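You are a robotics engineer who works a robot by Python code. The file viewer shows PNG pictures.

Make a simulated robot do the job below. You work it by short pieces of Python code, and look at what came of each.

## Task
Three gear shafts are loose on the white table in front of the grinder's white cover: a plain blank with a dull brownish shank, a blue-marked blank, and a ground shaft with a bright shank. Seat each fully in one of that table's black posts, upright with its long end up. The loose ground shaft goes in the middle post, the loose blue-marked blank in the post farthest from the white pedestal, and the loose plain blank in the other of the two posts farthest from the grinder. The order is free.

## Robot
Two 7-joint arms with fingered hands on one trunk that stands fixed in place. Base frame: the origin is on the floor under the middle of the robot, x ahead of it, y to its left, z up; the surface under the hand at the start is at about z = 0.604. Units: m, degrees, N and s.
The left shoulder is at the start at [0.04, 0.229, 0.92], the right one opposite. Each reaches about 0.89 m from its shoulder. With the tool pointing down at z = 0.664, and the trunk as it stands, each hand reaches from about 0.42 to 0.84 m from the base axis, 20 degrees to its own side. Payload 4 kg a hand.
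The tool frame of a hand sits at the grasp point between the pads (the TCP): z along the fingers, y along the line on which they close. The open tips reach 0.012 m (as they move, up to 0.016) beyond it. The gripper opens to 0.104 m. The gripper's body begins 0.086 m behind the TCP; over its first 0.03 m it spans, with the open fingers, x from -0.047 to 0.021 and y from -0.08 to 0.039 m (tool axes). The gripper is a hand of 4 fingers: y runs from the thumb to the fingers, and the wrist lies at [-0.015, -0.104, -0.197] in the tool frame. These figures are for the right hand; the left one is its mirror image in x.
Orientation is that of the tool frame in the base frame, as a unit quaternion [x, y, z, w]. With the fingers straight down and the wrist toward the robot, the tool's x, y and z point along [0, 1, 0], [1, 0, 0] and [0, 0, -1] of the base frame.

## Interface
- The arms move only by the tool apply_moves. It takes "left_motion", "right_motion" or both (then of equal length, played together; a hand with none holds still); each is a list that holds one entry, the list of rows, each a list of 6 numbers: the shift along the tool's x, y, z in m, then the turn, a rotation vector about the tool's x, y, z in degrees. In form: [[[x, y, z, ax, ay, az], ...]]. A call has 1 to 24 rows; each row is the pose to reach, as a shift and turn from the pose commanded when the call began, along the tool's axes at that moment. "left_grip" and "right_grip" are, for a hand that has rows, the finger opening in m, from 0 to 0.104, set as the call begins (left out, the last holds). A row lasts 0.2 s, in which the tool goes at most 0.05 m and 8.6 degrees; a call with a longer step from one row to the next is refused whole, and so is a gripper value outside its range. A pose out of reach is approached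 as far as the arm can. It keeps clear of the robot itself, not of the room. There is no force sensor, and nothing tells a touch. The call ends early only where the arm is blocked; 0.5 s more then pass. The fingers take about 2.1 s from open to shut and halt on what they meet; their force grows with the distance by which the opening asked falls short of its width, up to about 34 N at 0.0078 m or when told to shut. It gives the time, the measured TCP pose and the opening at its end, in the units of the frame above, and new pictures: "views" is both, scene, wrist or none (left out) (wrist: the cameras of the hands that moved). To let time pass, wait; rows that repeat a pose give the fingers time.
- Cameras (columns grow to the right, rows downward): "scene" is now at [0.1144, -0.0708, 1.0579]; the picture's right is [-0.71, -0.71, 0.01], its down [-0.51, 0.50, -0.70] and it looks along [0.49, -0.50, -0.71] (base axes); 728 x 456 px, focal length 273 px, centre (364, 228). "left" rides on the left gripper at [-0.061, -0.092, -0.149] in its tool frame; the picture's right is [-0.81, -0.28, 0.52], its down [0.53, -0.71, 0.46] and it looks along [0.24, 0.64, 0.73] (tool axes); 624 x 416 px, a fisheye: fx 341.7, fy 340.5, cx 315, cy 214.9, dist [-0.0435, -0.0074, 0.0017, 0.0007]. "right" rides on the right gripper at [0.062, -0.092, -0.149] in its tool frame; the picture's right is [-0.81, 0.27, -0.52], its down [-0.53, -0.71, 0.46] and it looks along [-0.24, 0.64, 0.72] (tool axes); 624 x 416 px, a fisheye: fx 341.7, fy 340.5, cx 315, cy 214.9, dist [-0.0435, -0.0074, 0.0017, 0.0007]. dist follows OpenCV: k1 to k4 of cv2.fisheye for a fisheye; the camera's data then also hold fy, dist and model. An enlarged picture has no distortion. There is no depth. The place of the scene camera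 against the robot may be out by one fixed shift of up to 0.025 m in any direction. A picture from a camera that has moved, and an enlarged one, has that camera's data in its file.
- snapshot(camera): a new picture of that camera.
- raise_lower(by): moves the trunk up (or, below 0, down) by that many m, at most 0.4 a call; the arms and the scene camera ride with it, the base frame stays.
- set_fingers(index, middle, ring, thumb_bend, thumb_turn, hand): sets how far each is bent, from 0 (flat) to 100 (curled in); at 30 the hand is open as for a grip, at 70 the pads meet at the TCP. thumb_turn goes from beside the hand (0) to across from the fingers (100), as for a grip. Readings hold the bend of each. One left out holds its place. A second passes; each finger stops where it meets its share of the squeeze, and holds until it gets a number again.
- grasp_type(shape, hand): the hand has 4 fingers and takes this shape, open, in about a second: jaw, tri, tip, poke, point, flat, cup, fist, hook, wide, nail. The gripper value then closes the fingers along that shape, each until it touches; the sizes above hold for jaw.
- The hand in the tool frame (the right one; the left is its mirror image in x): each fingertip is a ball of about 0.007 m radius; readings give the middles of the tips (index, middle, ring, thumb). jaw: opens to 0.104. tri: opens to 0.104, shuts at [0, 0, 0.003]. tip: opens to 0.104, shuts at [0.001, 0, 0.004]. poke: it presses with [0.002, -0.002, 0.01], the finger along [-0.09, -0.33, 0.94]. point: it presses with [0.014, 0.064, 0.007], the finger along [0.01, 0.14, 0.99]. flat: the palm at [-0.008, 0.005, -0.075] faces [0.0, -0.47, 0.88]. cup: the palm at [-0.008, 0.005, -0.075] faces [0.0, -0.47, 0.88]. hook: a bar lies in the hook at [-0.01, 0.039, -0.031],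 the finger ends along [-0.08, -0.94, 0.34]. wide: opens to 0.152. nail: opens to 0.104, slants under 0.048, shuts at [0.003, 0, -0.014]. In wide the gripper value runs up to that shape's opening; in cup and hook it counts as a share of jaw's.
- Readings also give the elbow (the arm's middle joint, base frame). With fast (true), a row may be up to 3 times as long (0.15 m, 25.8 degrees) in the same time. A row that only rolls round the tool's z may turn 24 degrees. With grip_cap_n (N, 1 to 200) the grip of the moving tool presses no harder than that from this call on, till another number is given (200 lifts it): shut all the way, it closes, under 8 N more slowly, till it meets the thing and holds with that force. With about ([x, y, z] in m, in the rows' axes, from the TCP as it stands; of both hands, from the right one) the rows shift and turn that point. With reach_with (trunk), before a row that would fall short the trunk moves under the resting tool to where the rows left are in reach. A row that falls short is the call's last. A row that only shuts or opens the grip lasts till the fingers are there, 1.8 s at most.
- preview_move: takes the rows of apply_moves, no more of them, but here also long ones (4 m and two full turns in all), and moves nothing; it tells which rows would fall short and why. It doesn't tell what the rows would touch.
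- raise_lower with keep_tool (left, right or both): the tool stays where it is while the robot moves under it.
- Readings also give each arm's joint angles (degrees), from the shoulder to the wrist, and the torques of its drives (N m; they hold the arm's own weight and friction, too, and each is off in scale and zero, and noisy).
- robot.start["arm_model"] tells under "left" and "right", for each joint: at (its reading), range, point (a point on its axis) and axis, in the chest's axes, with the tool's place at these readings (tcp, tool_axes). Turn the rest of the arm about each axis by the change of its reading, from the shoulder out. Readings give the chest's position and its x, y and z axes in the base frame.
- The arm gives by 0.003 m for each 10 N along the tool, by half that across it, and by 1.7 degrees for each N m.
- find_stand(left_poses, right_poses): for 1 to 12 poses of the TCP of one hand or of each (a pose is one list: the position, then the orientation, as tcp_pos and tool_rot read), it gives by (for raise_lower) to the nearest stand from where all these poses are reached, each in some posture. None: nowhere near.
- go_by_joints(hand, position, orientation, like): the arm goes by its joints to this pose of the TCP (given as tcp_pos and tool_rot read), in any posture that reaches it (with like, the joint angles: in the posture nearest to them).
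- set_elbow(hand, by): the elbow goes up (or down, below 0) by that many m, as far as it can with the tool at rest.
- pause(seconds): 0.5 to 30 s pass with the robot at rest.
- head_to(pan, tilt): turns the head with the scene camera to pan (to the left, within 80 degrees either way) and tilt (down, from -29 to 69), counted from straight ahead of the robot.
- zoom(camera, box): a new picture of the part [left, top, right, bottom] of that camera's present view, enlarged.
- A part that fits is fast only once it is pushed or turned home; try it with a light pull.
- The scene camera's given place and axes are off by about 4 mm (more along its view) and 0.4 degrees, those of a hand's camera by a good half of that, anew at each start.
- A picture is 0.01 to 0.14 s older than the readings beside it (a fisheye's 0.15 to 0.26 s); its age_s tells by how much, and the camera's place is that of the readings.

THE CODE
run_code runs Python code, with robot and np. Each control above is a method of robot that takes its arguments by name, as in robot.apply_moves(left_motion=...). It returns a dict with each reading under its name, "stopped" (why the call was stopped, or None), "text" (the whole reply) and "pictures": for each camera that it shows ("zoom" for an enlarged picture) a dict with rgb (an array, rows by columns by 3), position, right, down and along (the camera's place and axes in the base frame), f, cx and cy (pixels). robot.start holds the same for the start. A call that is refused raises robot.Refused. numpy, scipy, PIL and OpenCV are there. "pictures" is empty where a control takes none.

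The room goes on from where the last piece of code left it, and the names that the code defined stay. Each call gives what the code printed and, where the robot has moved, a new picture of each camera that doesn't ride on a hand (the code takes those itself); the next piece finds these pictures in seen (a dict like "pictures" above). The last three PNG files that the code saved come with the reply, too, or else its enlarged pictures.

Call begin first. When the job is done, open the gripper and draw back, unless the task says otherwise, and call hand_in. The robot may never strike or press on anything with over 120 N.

Request:
begin()

```text
The code runs in /workdir/runs/start0.
time_s: 0.0
left_tcp_pos: [0.5179, -0.0224, 0.9587]
left_tool_rot: [0.706, 0.708, 0.001, 0.0]
left_gripper_width: 0.1038
left_shape: jaw
left_bend: [30.0, 30.0, 30.0, 30.0, 97.0]
left_fingertips: [[-0.0061, 0.058, 0.0033], [0.0112, 0.0589, 0.0045], [0.0276, 0.0599, 0.0002], [0.0005, -0.0589, 0.0024]]
left_joint angles: [98.3, 8.8, -57.2, 94.7, 59.8, -116.6, 70.0]
left_joint torques: [21.53, -0.43, 3.39, 0.0, -0.73, 0.06, -0.16]
left_elbow: [0.3766, 0.2548, 0.988]
right_tcp_pos: [0.3347, -0.4857, 0.9206]
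right_tool_rot: [0.707, 0.707, 0.001, 0.0]
right_gripper_width: 0.1038
right_shape: jaw
right_bend: [30.0, 30.0, 30.0, 30.0, 97.0]
right_fingertips: [[0.0062, 0.058, 0.0032], [-0.0105, 0.0591, 0.0043], [-0.0273, 0.059, -0.0002], [0.0003, -0.0585, 0.0027]]
right_joint angles: [49.2, 129.1, -32.9, 120.5, 118.7, -58.3, 6.8]
right_joint torques: [0.65, 10.38, 9.62, -4.89, -0.06, 0.51, 0.0]
right_elbow: [-0.0985, -0.5069, 1.0698]
trunk travel left (down, up): [-0.125, 0.382]
chest position: [0.0112, -0.0001, 0.9192]
chest axes: [[0.9999, 0.0, -0.0133], [0.0, 1.0, 0.0], [0.0133, 0.0, 0.9999]]
head pan, tilt: [-45.1, 45.1]
at 0 s; pictures: scene
```

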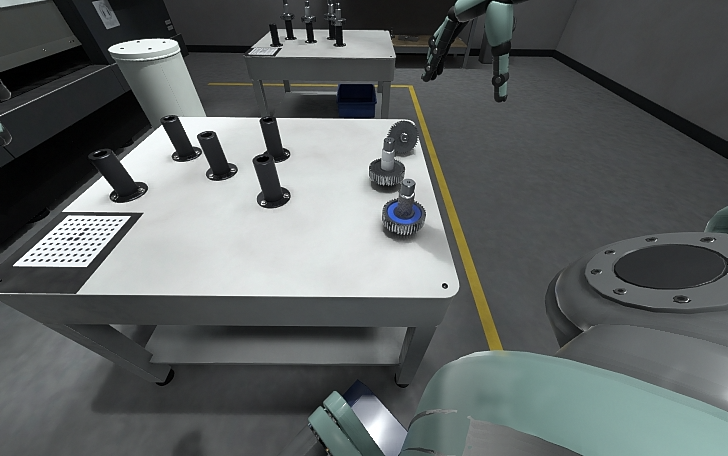

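```python
import json
from PIL import Image
print({k:v for k,v in robot.start.items() if k not in ('pictures','text')})
p=robot.start['pictures']['scene']
print({k:v for k,v in p.items() if k!='rgb'})
z=robot.zoom(camera='scene',box=[330,100,490,250])
z=robot.zoom(camera='scene',box=[70,90,310,240])
print(z['text'])
```

```text
{'stopped': None, 'time_s': 0.0, 'left_tcp_pos': [0.5179, -0.0224, 0.9587], 'left_tool_rot': [0.706, 0.708, 0.001, 0.0], 'left_gripper_width': 0.1038, 'left_shape': 'jaw', 'left_bend': [30.0, 30.0, 30.0, 30.0, 97.0], 'left_fingertips': [[-0.0061, 0.058, 0.0033], [0.0112, 0.0589, 0.0045], [0.0276, 0.0599, 0.0002], [0.0005, -0.0589, 0.0024]], 'left_joint angles': [98.3, 8.8, -57.2, 94.7, 59.8, -116.6, 70.0], 'left_joint torques': [21.53, -0.43, 3.39, 0.0, -0.73, 0.06, -0.16], 'left_elbow': [0.3766, 0.2548, 0.988], 'right_tcp_pos': [0.3347, -0.4857, 0.9206], 'right_tool_rot': [0.707, 0.707, 0.001, 0.0], 'right_gripper_width': 0.1038, 'right_shape': 'jaw', 'right_bend': [30.0, 30.0, 30.0, 30.0, 97.0], 'right_fingertips': [[0.0062, 0.058, 0.0032], [-0.0105, 0.0591, 0.0043], [-0.0273, 0.059, -0.0002], [0.0003, -0.0585, 0.0027]], 'right_joint angles': [49.2, 129.1, -32.9, 120.5, 118.7, -58.3, 6.8], 'right_joint torques': [0.65, 10.38, 9.62, -4.89, -0.06, 0.51, 0.0], 'right_elbow': [-0.0985, -0.5069, 1.0698], 'trunk travel left (down, up)': [-0.125, 0.382], 'chest position': [0.0112, -0.0001, 0.9192], 'chest axes': [[0.9999, 0.0, -0.0133], [0.0, 1.0, 0.0], [0.0133, 0.0, 0.9999]], 'head pan, tilt': [-45.1, 45.1], 'arm_model': {'left': {'at': [98.34, 8.8, -57.22, 94.66, 59.76, -116.61, 69.99], 'range': [[-66.0, 170.0], [-23.0, 147.0], [-147.0, 147.0], [2.0, 144.0], [-164.0, 164.0], [-115.0, 115.0], [-172.0, 172.0]], 'point': [[0.0278, 0.158, 0.0007], [0.0278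, 0.2289, 0.0007], [0.1286, 0.2447, 0.0169], [0.3652, 0.2564, 0.0715], [0.3911, 0.1741, 0.1321], [0.3829, -0.0062, 0.248], [0.4171, -0.0062, 0.205]], 'axis': [[0.0, -1.0, 0.0], [-0.1582, 0.0, 0.9874], [-0.9758, -0.153, -0.1563], [0.2148, -0.535, -0.8171], [0.0381, 0.8406, -0.5404], [-0.7349, -0.3428, -0.5851], [-0.6224, -0.0015, 0.7827]], 'slides': [False, False, False, False, False, False, False], 'tcp': [0.4924, -0.0209, 0.0536], 'tool_axes': [[-0.0015, 1.0, 0.0008], [0.9997, 0.0014, 0.026], [0.026, 0.0009, -0.9997]]}, 'right': {'at': [49.21, 129.1, -32.88, 120.53, 118.71, -58.27, 6.77], 'range': [[-66.0, 170.0], [-23.0, 147.0], [-147.0, 147.0], [2.0, 144.0], [-164.0, 164.0], [-115.0, 115.0], [-172.0, 172.0]], 'point': [[0.0278, -0.1579, 0.0007], [0.0278, -0.2289, 0.0007], [-0.0221, -0.3091, 0.0427], [-0.1124, -0.5067, 0.1518], [-0.0119, -0.5222, 0.1797], [0.2002, -0.5009, 0.2043], [0.2344, -0.5008, 0.1613]], 'axis': [[0.0, -1.0, 0.0], [-0.6432, 0.0, -0.7657], [-0.4829, -0.7761, 0.4056], [-0.15, 0.5297, 0.8348], [0.9884, 0.0994, 0.1145], [0.0916, -0.9932, 0.0712], [0.6225, 0.0013, -0.7826]], 'slides': [False, False, False, False, False, False, False], 'tcp': [0.3097, -0.4856, 0.0099], 'tool_axes': [[0.0006, 1.0, 0.0022], [0.9997, -0.0007, 0.0262], [0.0262, 0.0022, -0.9997]]}}}
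{'position': array([ 0.1144, -0.0708,  1.0579]), 'right': array([-0.7088, -0.7054,  0.0094]), 'down': array([-0.5088,  0.5019, -0.6995]), 'along': array([ 0.4886, -0.5006, -0.7146]), 'f': 273.2, 'cx': 364.0, 'cy': 228.0, 'age_s': 0.096}
3.03 times; it has an f, cx and cy of its own
at 0 s; pictures: 002_zoom.png, 003_zoom.png
```

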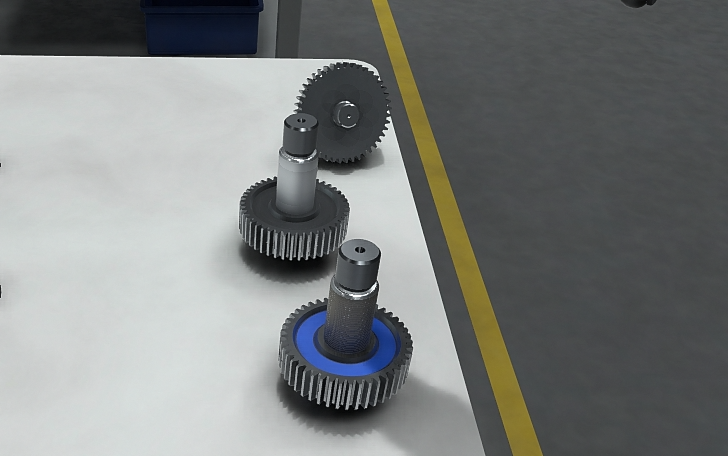

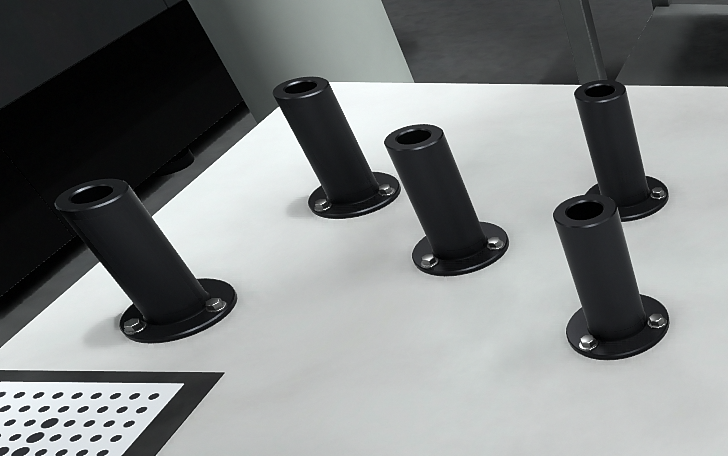

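```python
import cv2
def sv(im,name): Image.fromarray(im).save(name)
S0=robot.start['pictures']['scene']
ims=[]
for pan,tilt in [(10,20),(-25,20),(-70,20)]:
    r=robot.head_to(pan=pan,tilt=tilt)
    sv(r['pictures']['scene']['rgb'],f'look_{pan}.png')
    print(r['pictures']['scene']['position'])
```

```text
[0.1607 0.0201 1.1056]
[ 0.1514 -0.0499  1.1058]
[ 0.085  -0.1107  1.1067]
at 5 s; pictures: scene, look_10.png, look_-25.png, look_-70.png
```

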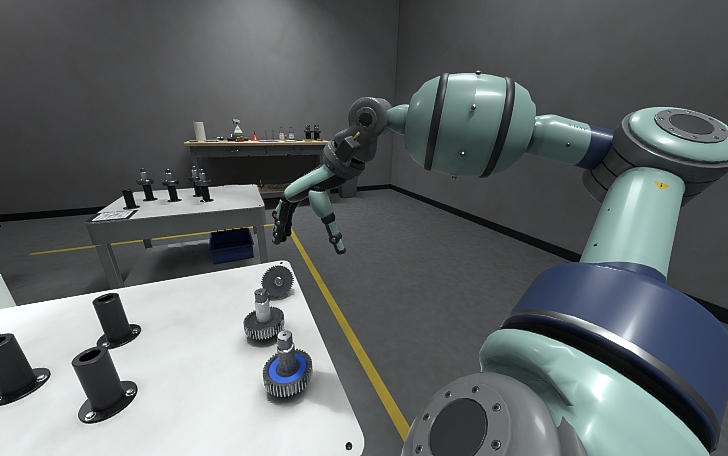

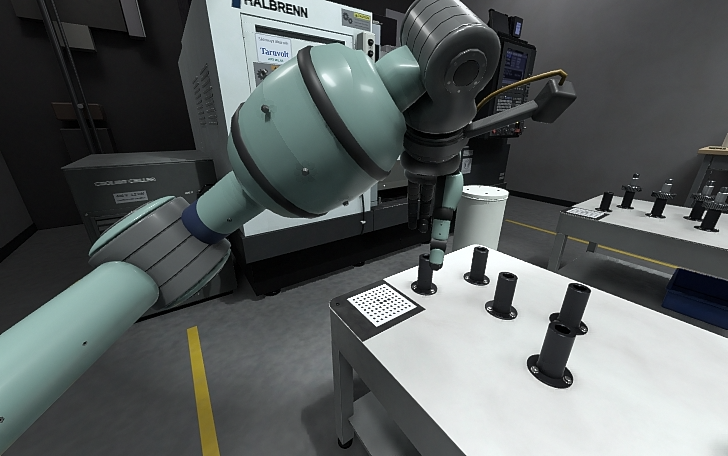

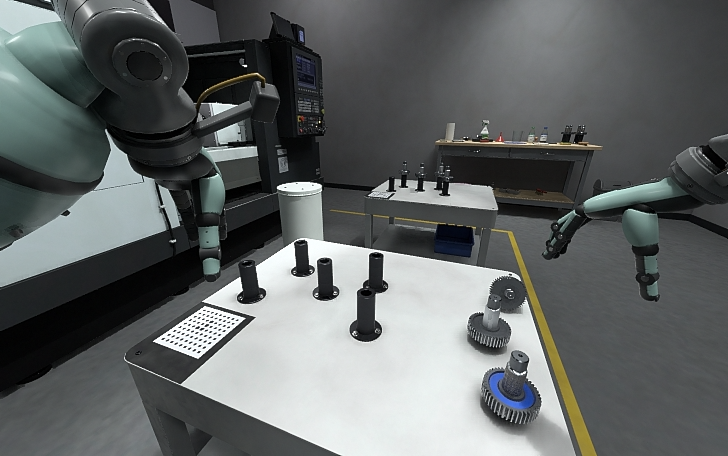

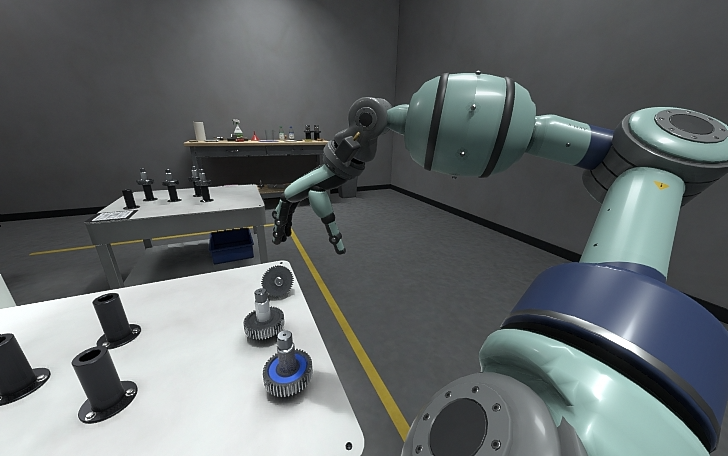

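```python
def ray(p,u,v):
    if 'dist' in p and p.get('dist') is not None and np.any(p['dist']):
        K=np.array([[p['f'],0,p['cx']],[0,p.get('fy',p['f']),p['cy']],[0,0,1]])
        xy=cv2.fisheye.undistortPoints(np.array([[[u,v]]],float),K,np.array(p['dist'],float))[0,0]
        x,y=xy
    else:
        x=(u-p['cx'])/p['f']; y=(v-p['cy'])/p.get('fy',p['f'])
    d=np.array(p['right'])*x+np.array(p['down'])*y+np.array(p['along'])
    return d/np.linalg.norm(d)
def onz(p,u,v,z):
    d=ray(p,u,v); o=np.array(p['position']); return o+d*(z-o[2])/d[2]
def proj(p,X):
    X=np.atleast_2d(X)-np.array(p['position'])
    c=np.stack([X@np.array(p['right']),X@np.array(p['down']),X@np.array(p['along'])],1)
    if 'dist' in p and p.get('dist') is not None and np.any(p['dist']):
        r=np.hypot(c[:,0],c[:,1]); th=np.arctan2(r,c[:,2]); k=p['dist']
        td=th*(1+k[0]*th**2+k[1]*th**4+k[2]*th**6+k[3]*th**8)
        s=td/np.maximum(r,1e-12)
        return np.stack([p['cx']+p['f']*c[:,0]*s,p['cy']+p.get('fy',p['f'])*c[:,1]*s],1)
    return np.stack([p['cx']+p['f']*c[:,0]/c[:,2],p['cy']+p.get('fy',p['f'])*c[:,1]/c[:,2]],1)
for n,(u,v) in dict(A=(128,191),B=(186,154),M=(221,172),C=(276,155),D=(273,197),tNR=(459,296),tFR=(417,119),tFL=(165,117),tNL=(0,292),blue=(403,225),gr=(387,182),pl=(402,153)).items():
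    print(n,onz(S0,u,v,0.604).round(3))
r=robot.head_to(pan=-45,tilt=25)
sv(r['pictures']['scene']['rgb'],'a.png')
z=robot.zoom(camera='scene',box=[240,120,360,195]); sv(z['pictures']['zoom']['rgb'],'b.png')
z=robot.zoom(camera='scene',box=[340,200,470,300]); sv(z['pictures']['zoom']['rgb'],'c.png')
```

```text
A [ 0.96  -0.041  0.604]
B [ 1.044 -0.222  0.604]
M [ 0.874 -0.255  0.604]
C [ 0.844 -0.419  0.604]
D [ 0.671 -0.3    0.604]
tNR [ 0.174 -0.389  0.604]
tFR [ 0.694 -0.948  0.604]
tFL [ 1.372 -0.269  0.604]
tNL [0.784 0.213 0.604]
blue [ 0.367 -0.461  0.604]
gr [ 0.506 -0.562  0.604]
pl [ 0.576 -0.712  0.604]
at 6 s; pictures: scene, a.png, b.png, c.png
```

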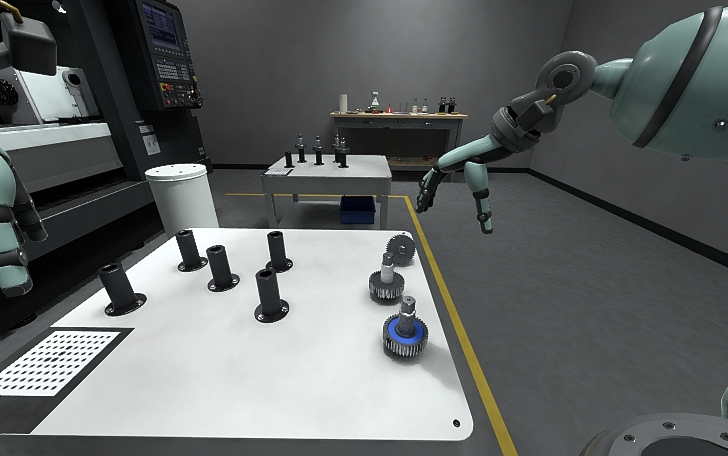

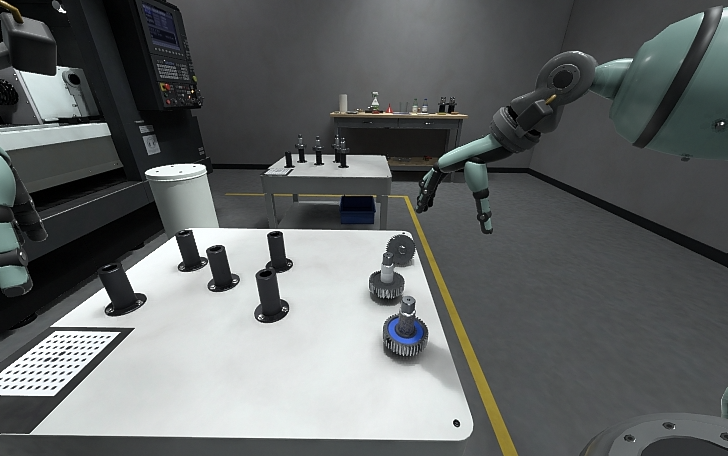

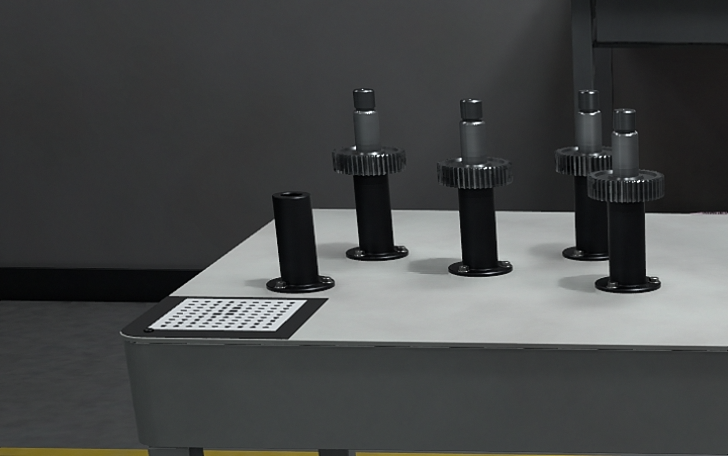

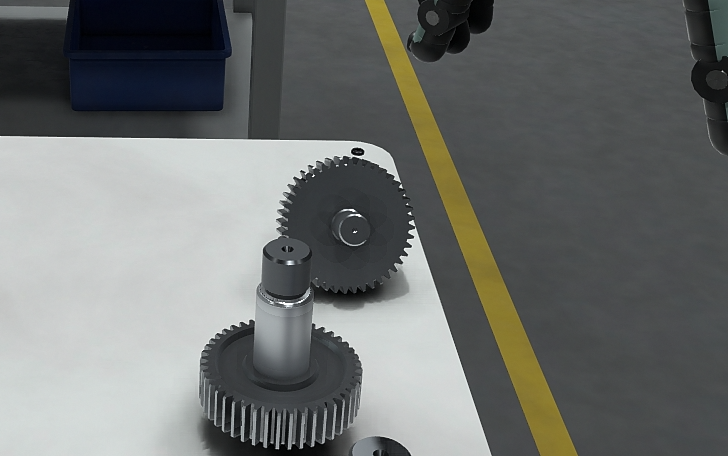

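```python
S1=r['pictures']['scene']
a=robot.snapshot(camera='right'); R0=a['pictures']['right']; sv(R0['rgb'],'a.png')
print({k:v for k,v in R0.items() if k!='rgb'})
a=robot.snapshot(camera='left'); L0=a['pictures']['left']; sv(L0['rgb'],'b.png')
print(a['text'])
```

```text
{'position': array([ 0.2442, -0.4244,  1.0701]), 'right': array([ 0.2763, -0.8112,  0.5154]), 'down': array([-0.7128, -0.5327, -0.4562]), 'along': array([ 0.6445, -0.2414, -0.7254]), 'f': 341.7, 'cx': 315.0, 'cy': 214.9, 'fy': 340.5, 'dist': array([-0.0435, -0.0074,  0.0017,  0.0007]), 'model': 'fisheye', 'age_s': 0.223}
taken
at 6 s; pictures: a.png, b.png
```

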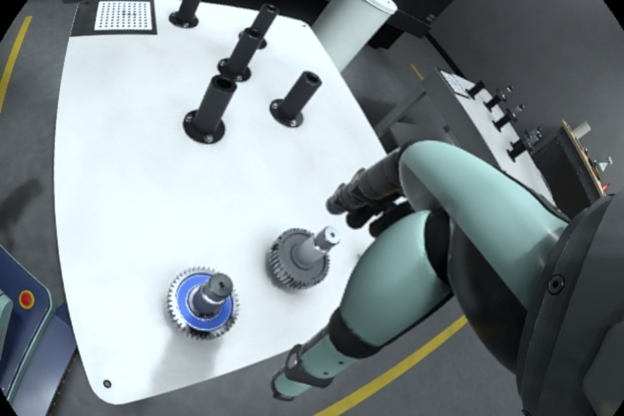

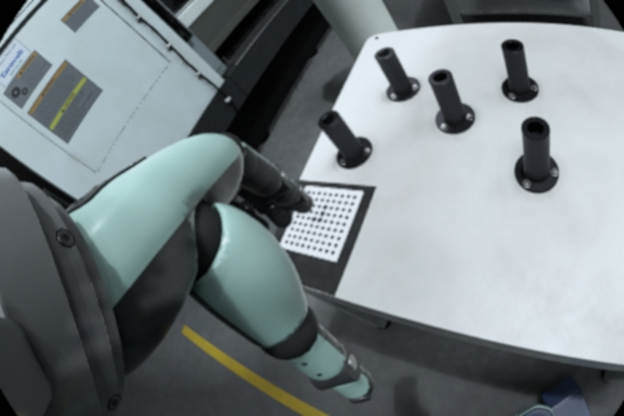

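```python
def zoom(cam,box,name):
    z=robot.zoom(camera=cam,box=box)['pictures']['zoom']; sv(z['rgb'],name); return z
def tri(obs):
    A=np.zeros((3,3));b=np.zeros(3)
    for p,u,v in obs:
        d=ray(p,u,v);M=np.eye(3)-np.outer(d,d);A+=M;b+=M@np.array(p['position'])
    X=np.linalg.solve(A,b)
    res=[]
    for p,u,v in obs:
        d=ray(p,u,v);w=X-np.array(p['position']);res.append(np.linalg.norm(w-d*(w@d)))
    return X.round(4),np.round(res,4)
ZR1=zoom('right',[150,10,360,150],'a.png')
ZL1=zoom('left',[350,25,590,185],'b.png')
ZR2=zoom('right',[150,210,360,350],'c.png')
print({k:v for k,v in ZR1.items() if k!='rgb'})
```

```text
{'position': array([ 0.2442, -0.4244,  1.0701]), 'right': array([ 0.2763, -0.8112,  0.5154]), 'down': array([-0.7128, -0.5327, -0.4562]), 'along': array([ 0.6445, -0.2414, -0.7254]), 'f': 786.4, 'cx': 501.9, 'cy': 701.1, 'age_s': 0.223}
at 6 s; pictures: a.png, b.png, c.png
```

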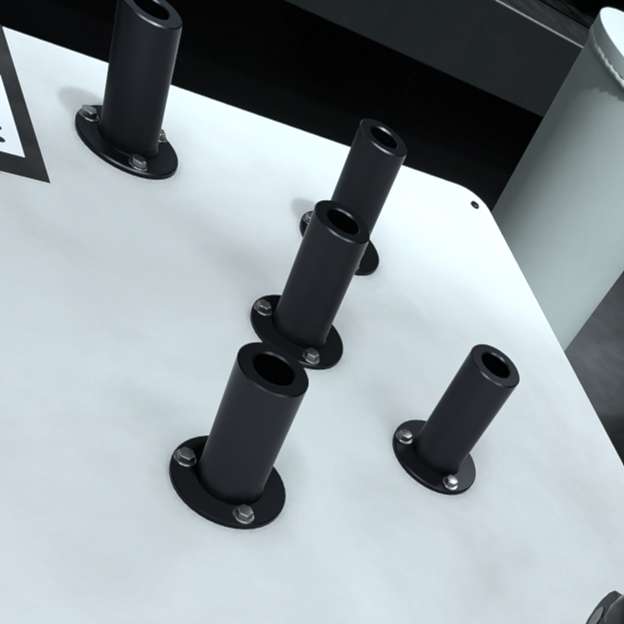

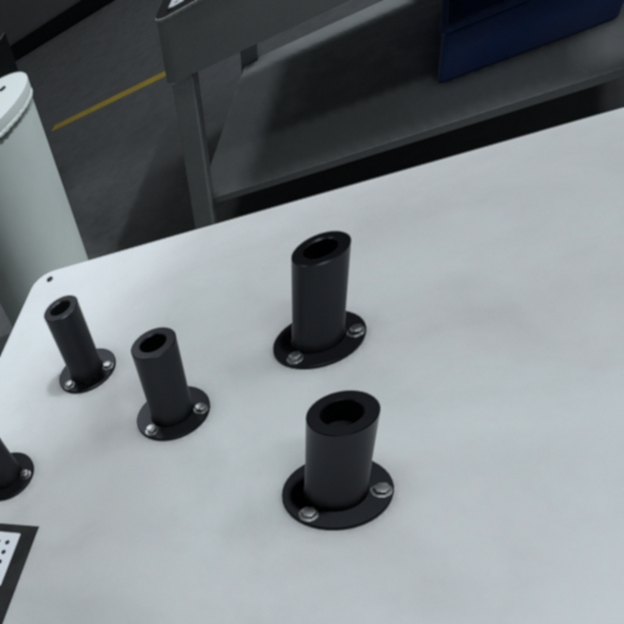

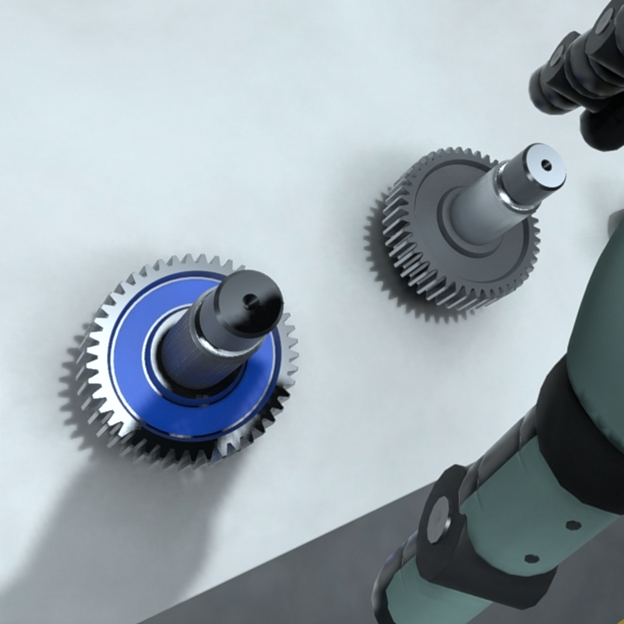

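```python
print('D top',tri([(ZR1,273,369),(ZL1,343,412)]))
print('M top',tri([(ZR1,341,221),(ZL1,153,342)]))
print('C top',tri([(ZR1,495,365),(ZL1,321,248)]))
print('B top',tri([(ZR1,383,138),(ZL1,61,308)]))
print('corner hole',tri([(ZR1,475,205),(ZL1,50,279)]))
print('D bolt',tri([(ZR1,184,455),(ZL1,309,513)]),tri([(ZR1,244,513),(ZL1,382,489)]))
r=robot.head_to(pan=-45,tilt=40); S2=r['pictures']['scene']
ZS1=zoom('scene',[330,110,490,290],'a.png')
ZS2=zoom('scene',[70,110,310,260],'b.png')
```

```text
D top (array([ 0.6849, -0.3102,  0.7179]), array([0.0038, 0.0038]))
M top (array([ 0.8902, -0.2647,  0.7173]), array([0.0038, 0.0038]))
C top (array([ 0.8607, -0.4272,  0.7172]), array([0.0042, 0.0042]))
B top (array([ 1.0599, -0.2296,  0.7156]), array([0.0051, 0.0051]))
corner hole (array([ 1.345 , -0.2975,  0.6011]), array([0.0069, 0.0069]))
D bolt (array([ 0.6754, -0.2769,  0.6134]), array([0.0043, 0.0043])) (array([ 0.6616, -0.3341,  0.6117]), array([0.0045, 0.0045]))
at 7 s; pictures: scene, a.png, b.png
```

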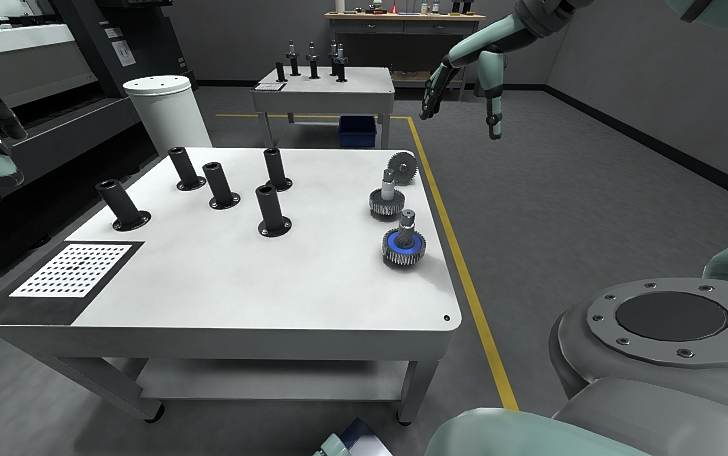

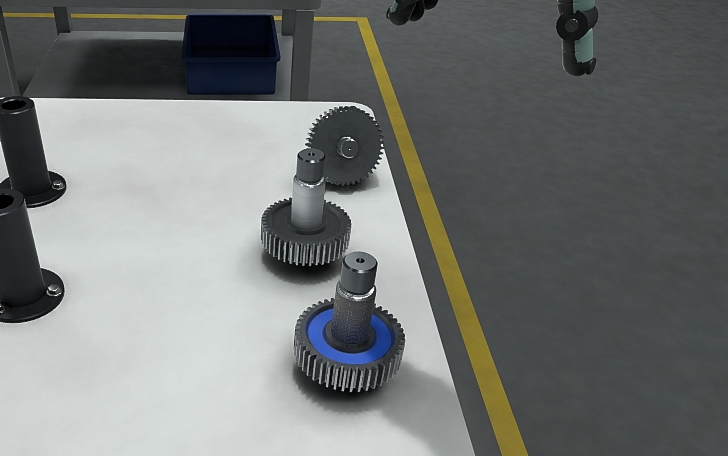

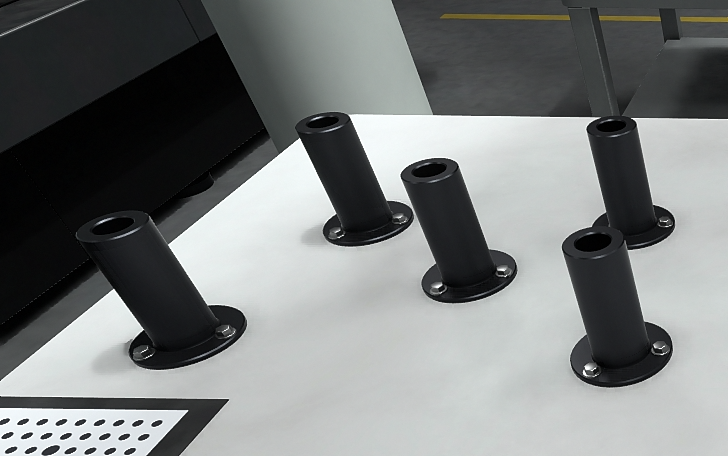

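```python
from scipy.spatial.transform import Rotation as Rot, Slerp
from scipy.optimize import least_squares
print('blue top',tri([(ZR2,250,302),(ZS1,360,260)]))
print('ground top',tri([(ZR2,546,165),(ZS1,311,154)]))
print('D top',tri([(ZR1,273,369),(ZS2,593,242)]),tri([(ZL1,343,412),(ZS2,593,242)]))
AM=robot.start['arm_model']
last=r
def chest(st=None):
    st=st or last
    return np.array(st['chest position']),np.array(st['chest axes']).T
def fk(hand,q,st=None,dz=0,pts=False):
    m=AM[hand]; Rm=np.eye(3); t=np.zeros(3); P=[]
    for i in range(7):
        a=np.array(m['axis'][i]);a/=np.linalg.norm(a);p=np.array(m['point'][i])
        P.append(Rm@p+t)
        Ri=Rot.from_rotvec(a*np.radians(q[i]-m['at'][i])).as_matrix()
        t=Rm@(p-Ri@p)+t; Rm=Rm@Ri
    c,C=chest(st); c=c+[0,0,dz]
    pos=C@(Rm@np.array(m['tcp'])+t)+c; RR=C@Rm@np.array(m['tool_axes']).T
    if pts: return pos,RR,np.array([C@p+c for p in P])
    return pos,RR
for h in ['left','right']:
    p_,R_,P=fk(h,last[h+'_joint angles'],pts=True); print(p_,last[h+'_tcp_pos'],R_.round(3),P.round(3),np.linalg.norm(P[3]-P[1]),np.linalg.norm(P[5]-P[3]))
def frame(z,x=None,y=None):
    z=np.array(z,float);z/=np.linalg.norm(z)
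    if x is not None:
        x=np.array(x,float);x-=z*(x@z);x/=np.linalg.norm(x);y=np.cross(z,x)
    else:
        y=np.array(y,float);y-=z*(y@z);y/=np.linalg.norm(y);x=np.cross(y,z)
    return np.stack([x,y,z],1)
def quat(R): return Rot.from_matrix(R).as_quat().tolist()
def side(yaw):
    a=np.radians(yaw); return frame([np.cos(a),np.sin(a),0],x=[0,0,1])
for nm,P in dict(M=[0.885,-0.262,0.81],C=[0.857,-0.425,0.81],D=[0.682,-0.308,0.81]).items():
    for lab,R_ in [('down',frame([0,0,-1],y=[1,-0.1,0]))]+[(f'side{y}',side(y)) for y in (-30,-15,0,15,30,45,60)]:
        print(nm,lab,robot.find_stand(right_poses=[P+quat(R_)])['text'][:100])
```

```text
blue top (array([ 0.3857, -0.4715,  0.7173]), array([0.0078, 0.0078]))
ground top (array([ 0.5299, -0.5755,  0.7226]), array([0.0077, 0.0077]))
D top (array([ 0.6961, -0.3098,  0.706 ]), array([0.0059, 0.0059])) (array([ 0.6887, -0.3116,  0.705 ]), array([0.0026, 0.0026]))
[ 0.50480994 -0.02010353  0.96601285] [0.519, -0.0196, 0.9591] [[-0.002  1.     0.011]
 [ 1.     0.002  0.001]
 [ 0.001  0.011 -1.   ]] [[ 0.039  0.158  0.92 ]
 [ 0.039  0.229  0.92 ]
 [ 0.14   0.245  0.934]
 [ 0.377  0.257  0.986]
 [ 0.404  0.175  1.046]
 [ 0.398 -0.005  1.162]
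 [ 0.432 -0.005  1.119]] 0.345839422557016 0.3168967823860409
[ 0.32149941 -0.48525072  0.9238946 ] [0.3349, -0.4852, 0.9209] [[ 0.     1.     0.011]
 [ 1.    -0.     0.003]
 [ 0.003  0.011 -1.   ]] [[ 0.039 -0.158  0.92 ]
 [ 0.039 -0.229  0.92 ]
 [-0.01  -0.309  0.962]
 [-0.099 -0.507  1.072]
 [ 0.002 -0.522  1.099]
 [ 0.215 -0.501  1.12 ]
 [ 0.248 -0.501  1.076]] 0.3459177816640654 0.3170273303572473
M down by: None
M side-30 by: None
M side-15 by: None
M side0 by: None
M side15 by: -0.1
M side30 by: -0.1
M side45 by: None
M side60 by: None
C down by: None
C side-30 by: None
C side-15 by: None
C side0 by: -0.1
C side15 by: -0.1
C side30 by: -0.1
C side45 by: None
C side60 by: None
D down by: 0.1
D side-30 by: -0.1
D side-15 by: 0.0
D side0 by: 0.0
D side15 by: 0.0
D side30 by: 0.0
D side45 by: 0.0
D side60 by: 0.0
at 7 s; pictures: scene
```

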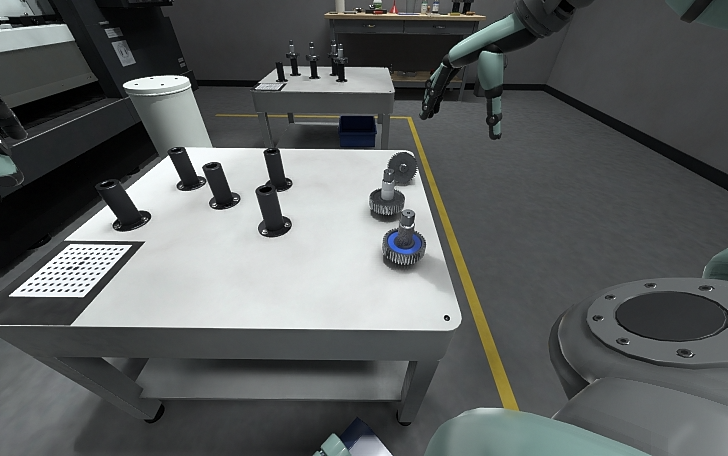

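```python
def chest(st=None):
    st=st or last
    c=np.array(st['chest position']);C=np.array(st['chest axes']).T
    E=Rot.from_rotvec([0,0.0129,0]).as_matrix()
    return c+[0.0125,0,-0.0005],E@C
def upd(r):
    global last
    if 'right_tcp_pos' in r: last=r
    return r
def pose(h):
    return np.array(last[h+'_tcp_pos']),Rot.from_quat(last[h+'_tool_rot']).as_matrix()
def mkrows(h,wps,step=0.04,astep=7.0):
    p0,R0_=pose(h); rows=[]; pa,Ra=p0,R0_
    for pb,Rb in wps:
        pb=np.array(pb,float)
        dr=Rot.from_matrix(Ra.T@Rb).as_rotvec()
        n=max(1,int(np.ceil(max(np.linalg.norm(pb-pa)/step,np.degrees(np.linalg.norm(dr))/astep)-1e-6)))
        for i in range(1,n+1):
            s=i/n; p=pa+(pb-pa)*s; R=Ra@Rot.from_rotvec(dr*s).as_matrix()
            rows.append((p,R))
        pa,Ra=pb,Rb
    return rows
def rel(h,rows):
    p0,R0_=pose(h)
    return [list(map(float,np.r_[R0_.T@(p-p0),np.degrees(Rot.from_matrix(R0_.T@R).as_rotvec())])) for p,R in rows]
def show(h='right'):
    p,R=pose(h)
    print(h,'t',last['time_s'],'pos',p,'z',R[:,2].round(3),'x',R[:,0].round(3),'w',last[h+'_gripper_width'],'q',last[h+'_joint angles'],'elb',last[h+'_elbow'],'tau',last[h+'_joint torques'],'chest',last['chest position'],'stopped',last['stopped'])
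def prev(h,wps,**k):
    rows=rel(h,mkrows(h,wps,**k))
    if len(rows)>24: rows=[rows[i] for i in np.linspace(0,len(rows)-1,24).round().astype(int)]
    t=robot.preview_move(**{h+'_motion':[rows]})['text']; print('preview:',t); return t
def move(h,wps,step=0.04,astep=7.0,grip=None,quiet=False,**kw):
    rows=mkrows(h,wps,step,astep)
    while rows:
        ch,rows=rows[:24],rows[24:]
        a={h+'_motion':[rel(h,ch)]}
        if grip is not None: a[h+'_grip']=grip
        r=upd(robot.apply_moves(**a,**kw))
        p,R=pose(h); e=np.linalg.norm(p-ch[-1][0]); ea=np.degrees(Rot.from_matrix(R.T@ch[-1][1]).magnitude())
        if r['stopped'] or e>0.01 or ea>4:
            print('SHORT',r['stopped'],round(e,4),round(ea,1)); print(r['text'][:400]); show(h); return False
    if not quiet: show(h); print('  err',(p-ch[-1][0]).round(4),round(ea,2))
    return True
def snap(cam,name=None):
    p=robot.snapshot(camera=cam)['pictures'][cam]
    if name: sv(p['rgb'],name)
    return p
def down(yaw):
    a=np.radians(yaw); return frame([0,0,-1],y=[np.cos(a),np.sin(a),0])
w=[([0.47,-0.66,0.88],down(-50))]
prev('right',w)
```

```text
preview: every row is in reach
right fingertips at the last pose, as now bent (base frame): [[0.51, -0.701, 0.877], [0.498, -0.712, 0.876], [0.485, -0.723, 0.88], [0.43, -0.615, 0.878]]
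at 7 s; pictures: scene
```

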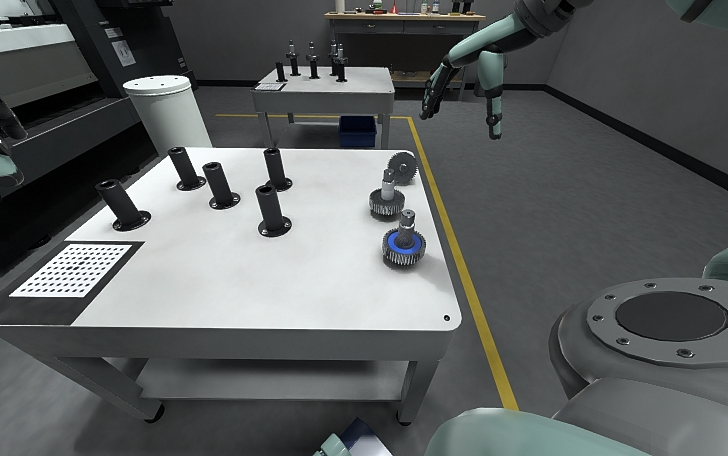

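```python
move('right',[([0.47,-0.72,0.86],down(-50))])
R1=snap('right','a.png')
print(proj(R1,[[0.59,-0.73,0.63],[0.525,-0.57,0.66],[0.38,-0.47,0.66]]))
def zoomat(cam,X,half,name,p=None):
    p=p or snap(cam); u,v=proj(p,X)[0]
    H,W=p['rgb'].shape[:2]
    hw=half*(728/456 if cam=='scene' else 1)
    u=min(max(u,hw),W-hw); v=min(max(v,half),H-half)
    return zoom(cam,[int(u-hw),int(v-half),int(u+hw),int(v+half)],name)
ZR3=zoomat('right',[0.60,-0.74,0.63],60,'b.png',R1)
ZR4=zoomat('right',[0.525,-0.57,0.66],70,'c.png',R1)
```

```text
right t 9.2 pos [ 0.4697 -0.7188  0.8593] z [ 0.001  0.004 -1.   ] x [0.765 0.645 0.003] w 0.1036 q [-5.1, 120.0, -10.8, 75.9, 99.9, -52.4, 41.6] elb [0.0853, -0.5286, 1.0834] tau [10.16, 19.85, 9.27, -4.84, -0.39, 0.44, -0.03] chest [0.0109, -0.0, 0.9192] stopped None
  err [-0.0003  0.0012 -0.0007] 0.29
[[178.40921831 242.21234686]
 [ 68.79801191 326.98105218]
 [ 53.78804238 483.38690613]]
at 9 s; pictures: scene, a.png, b.png, c.png
```

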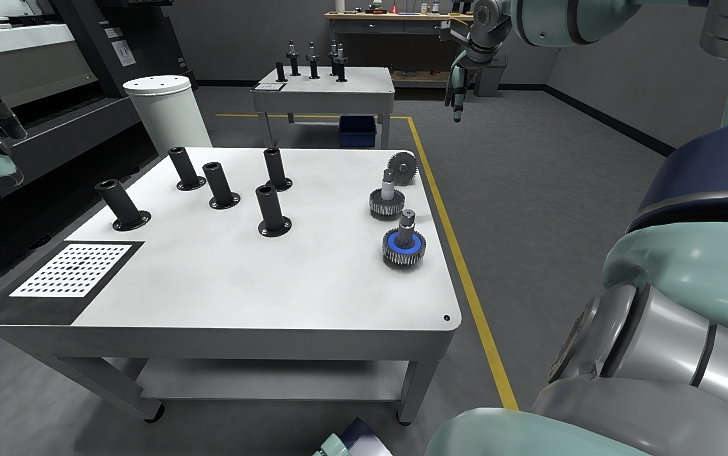

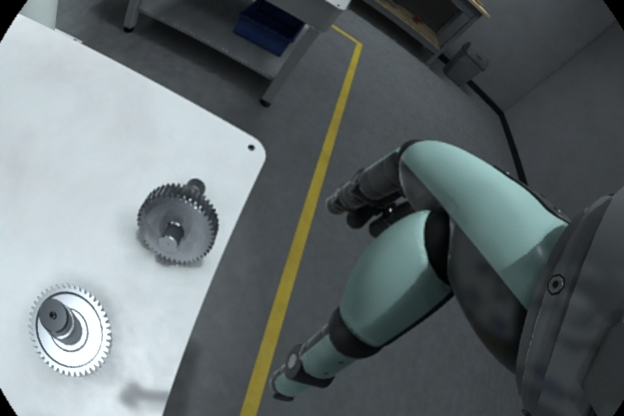

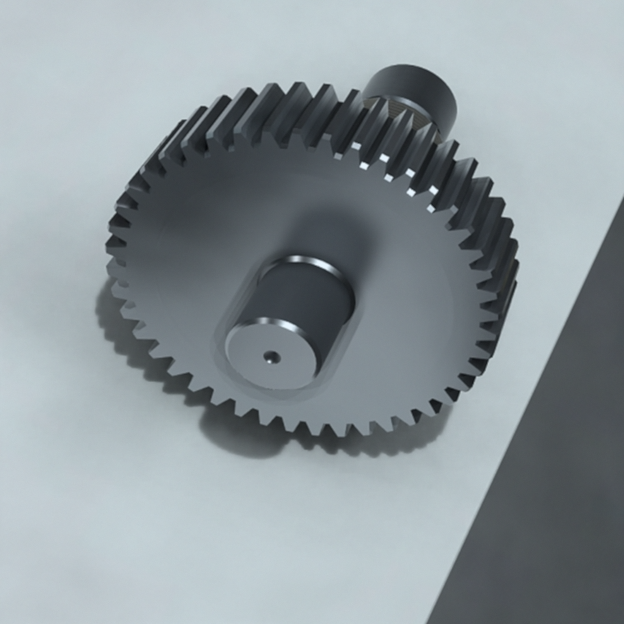

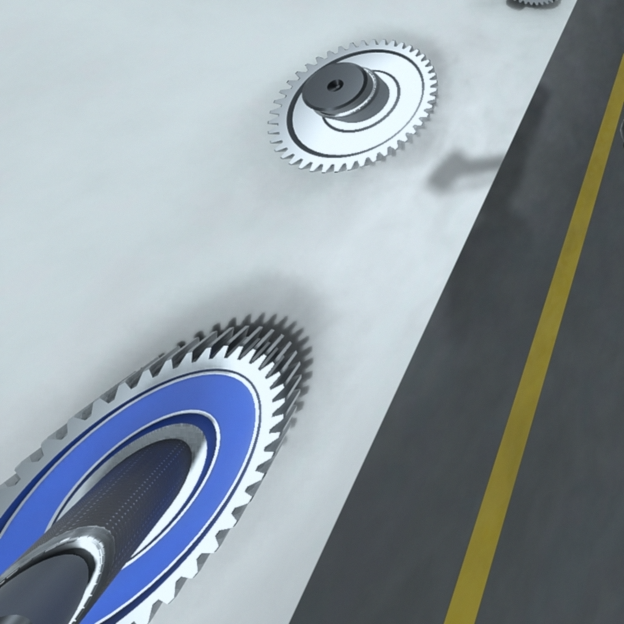

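```python
w=[([0.56,-0.56,0.84],down(-75))]
prev('right',w); move('right',w)
R2=snap('right','a.png')
ZR5=zoomat('right',[0.60,-0.74,0.63],60,'b.png',R2)
ZR6=zoomat('right',[0.525,-0.57,0.68],70,'c.png',R2)
```

```text
preview: every row is in reach
right fingertips at the last pose, as now bent (base frame): [[0.579, -0.616, 0.837], [0.563, -0.621, 0.836], [0.547, -0.626, 0.84], [0.543, -0.505, 0.838]]
right t 11.4 pos [ 0.5593 -0.5599  0.8398] z [-0.002 -0.002 -1.   ] x [ 0.966  0.258 -0.002] w 0.1036 q [-31.1, 136.6, 11.6, 83.1, 94.8, -68.4, 92.9] elb [0.1971, -0.4629, 1.1241] tau [15.8, 11.9, 7.64, -6.57, -0.52, 0.02, -0.06] chest [0.0115, -0.0001, 0.9191] stopped None
  err [-0.0007  0.0001 -0.0002] 0.17
at 11 s; pictures: scene, a.png, b.png, c.png
```

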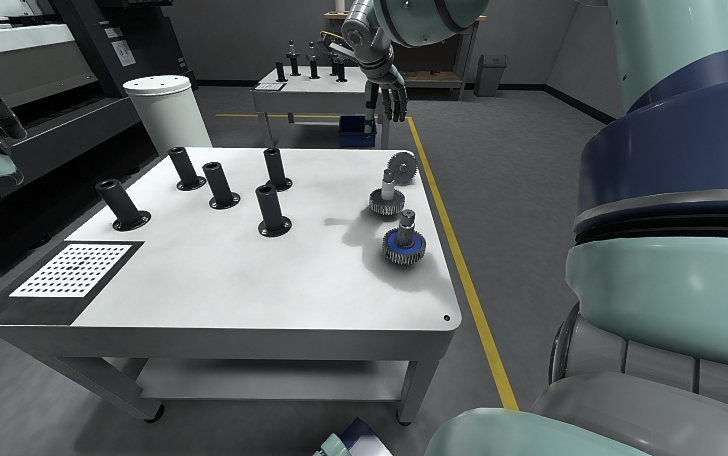

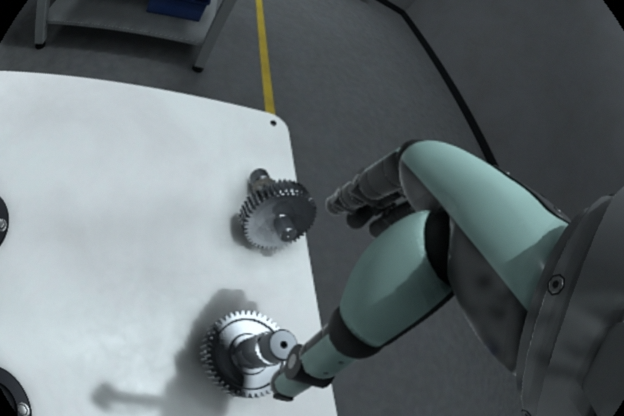

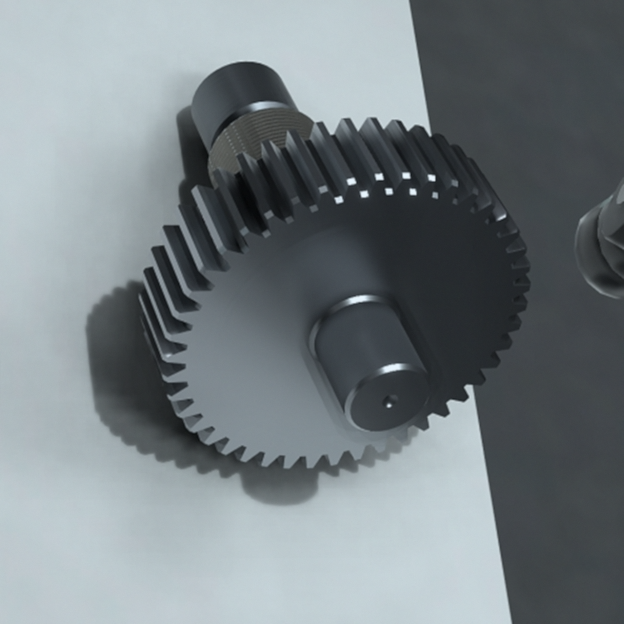

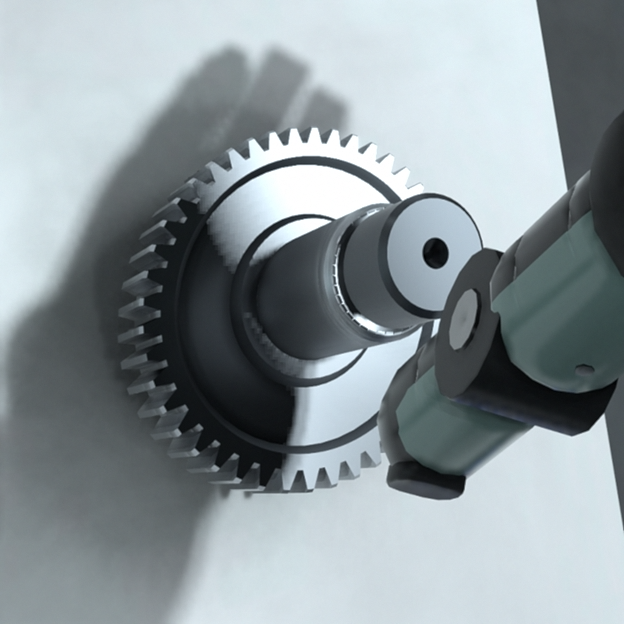

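```python
print('ground top',tri([(ZR2,546,165),(ZR4,335,86),(ZR6,435,253)]))
print('plain short end',tri([(ZR3,271,357),(ZR5,389,401)]), tri([(ZR3,271,357),(ZS1,350,150)]))
print('corner hole',tri([(R1,251,147.5),(R2,273.5,123)]))
w=[([0.68,-0.42,0.86],down(-5))]
prev('right',w); move('right',w)
R3=snap('right')
ZR7=zoomat('right',[0.685,-0.31,0.717],45,'a.png',R3)
ZR8=zoomat('right',[0.89,-0.265,0.717],35,'b.png',R3)
ZR9=zoomat('right',[0.86,-0.427,0.717],35,'c.png',R3)
```

```text
ground top (array([ 0.5227, -0.5664,  0.7392]), array([0.0024, 0.002 , 0.0029]))
plain short end (array([ 0.5748, -0.7035,  0.6699]), array([0.0016, 0.0016])) (array([ 0.5772, -0.7116,  0.6536]), array([0.0051, 0.0051]))
corner hole (array([ 0.7213, -0.9029,  0.6114]), array([0.0021, 0.0021]))
preview: every row is in reach
right fingertips at the last pose, as now bent (base frame): [[0.738, -0.421, 0.857], [0.737, -0.438, 0.856], [0.736, -0.455, 0.86], [0.621, -0.416, 0.858]]
right t 14.1 pos [ 0.6784 -0.4208  0.8614] z [ 0.003 -0.006 -1.   ] x [ 0.081  0.997 -0.006] w 0.1036 q [-48.3, 133.8, 41.9, 70.6, 107.8, -49.9, 21.2] elb [0.244, -0.4602, 1.0717] tau [19.19, 7.86, 9.65, -5.3, -0.1, 0.55, -0.04] chest [0.0124, 0.0001, 0.9197] stopped None
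  err [-0.0016 -0.0008  0.0014] 0.53
at 14 s; pictures: scene, a.png, b.png, c.png
```

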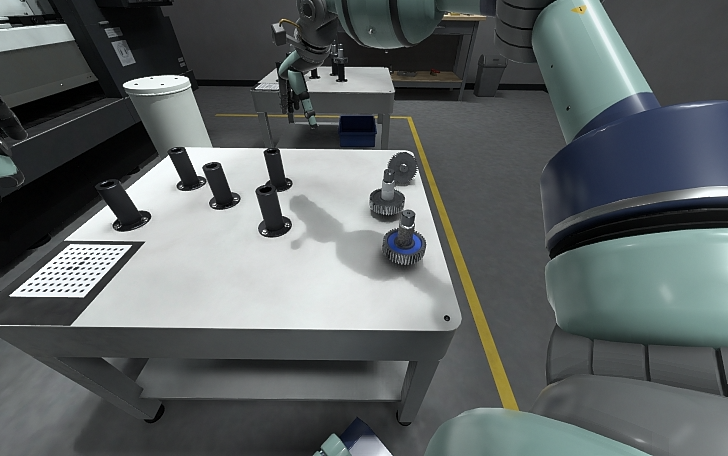

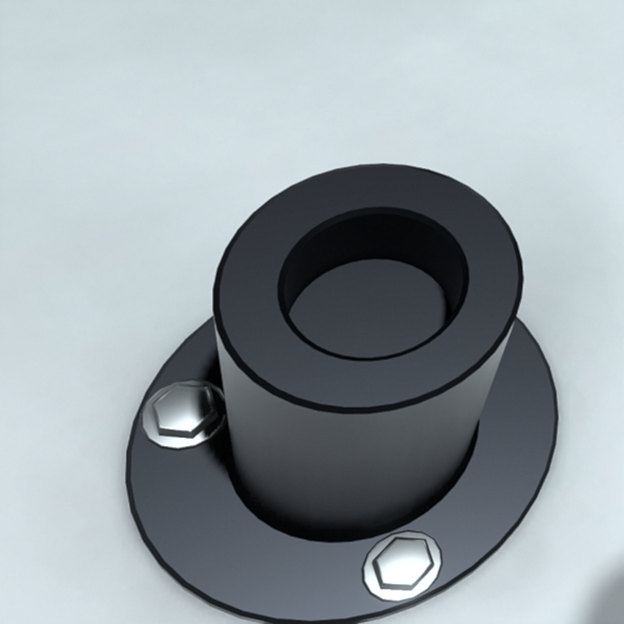

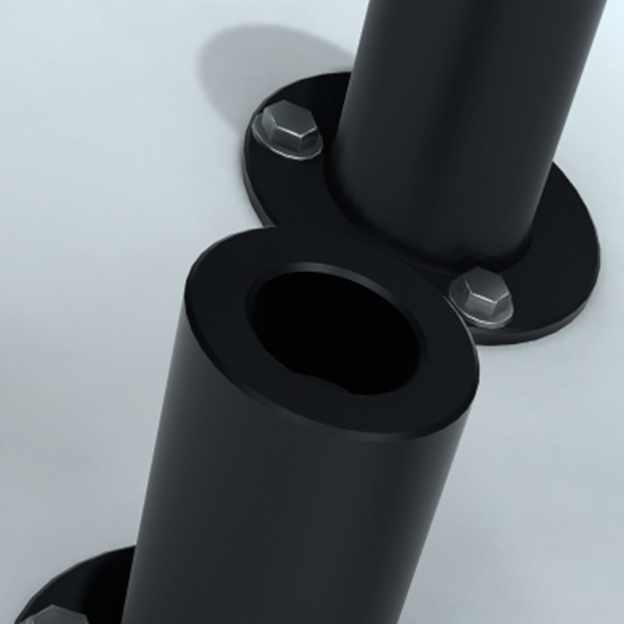

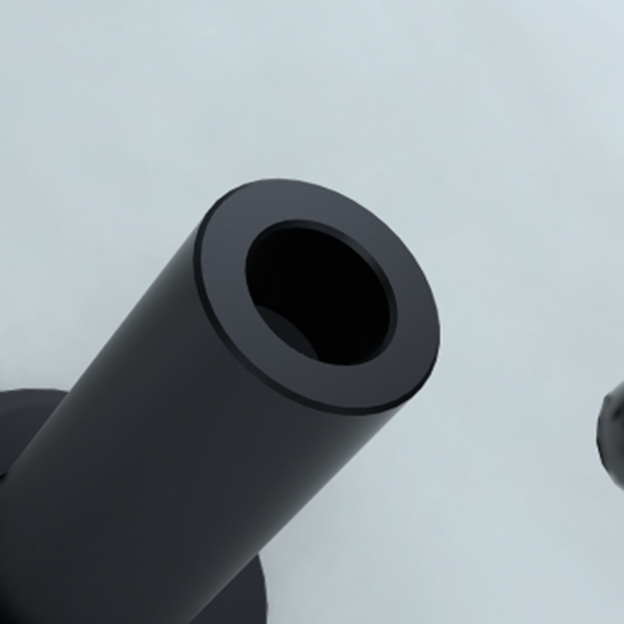

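```python
def sideP(yaw,pitch):
    a=np.radians(yaw);b=np.radians(pitch)
    return frame([np.cos(a)*np.cos(b),np.sin(a)*np.cos(b),-np.sin(b)],x=[np.cos(a)*np.sin(b),np.sin(a)*np.sin(b),np.cos(b)])
w=[([0.70,-0.42,0.88],sideP(20,25))]
prev('right',w)
print(sideP(20,25).round(2))
```

```text
preview: every row is in reach
right fingertips at the last pose, as now bent (base frame): [[0.725, -0.474, 0.883], [0.72, -0.477, 0.867], [0.71, -0.48, 0.853], [0.683, -0.365, 0.878]]
[[ 0.4   0.34  0.85]
 [ 0.14 -0.94  0.31]
 [ 0.91 -0.   -0.42]]
at 14 s; pictures: scene
```

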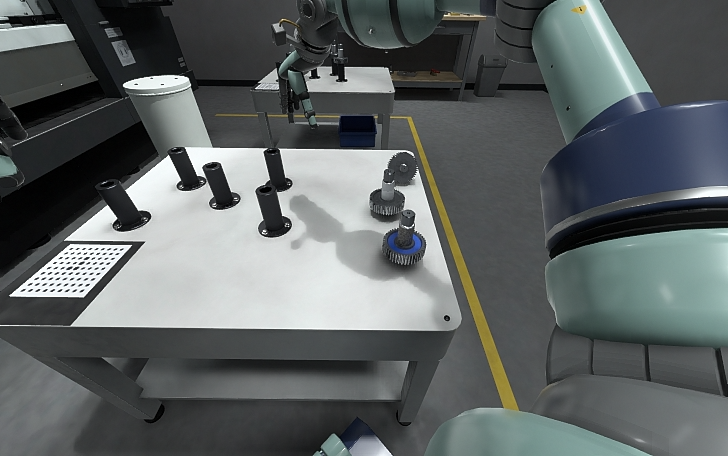

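```python
move('right',w)
R4=snap('right','a.png')
print(proj(R4,[[0.685,-0.31,0.717],[0.89,-0.265,0.717],[0.86,-0.427,0.717],[0.523,-0.566,0.735]]))
```

```text
right t 17.1 pos [ 0.7004 -0.4216  0.8798] z [ 0.856  0.308 -0.416] x [0.392 0.14  0.909] w 0.1036 q [-52.9, 118.4, 46.7, 101.1, 29.2, -49.7, 165.1] elb [0.2002, -0.5212, 1.0124] tau [16.3, 8.34, 11.69, -3.08, -0.73, 0.05, -0.11] chest [0.0124, -0.0, 0.9197] stopped None
  err [ 0.0004 -0.0016 -0.0002] 0.47
[[355.8217003  486.75494189]
 [210.3673704  417.68608362]
 [297.21967769 324.67914487]
 [629.06549128 256.84308675]]
at 17 s; pictures: scene, a.png
```

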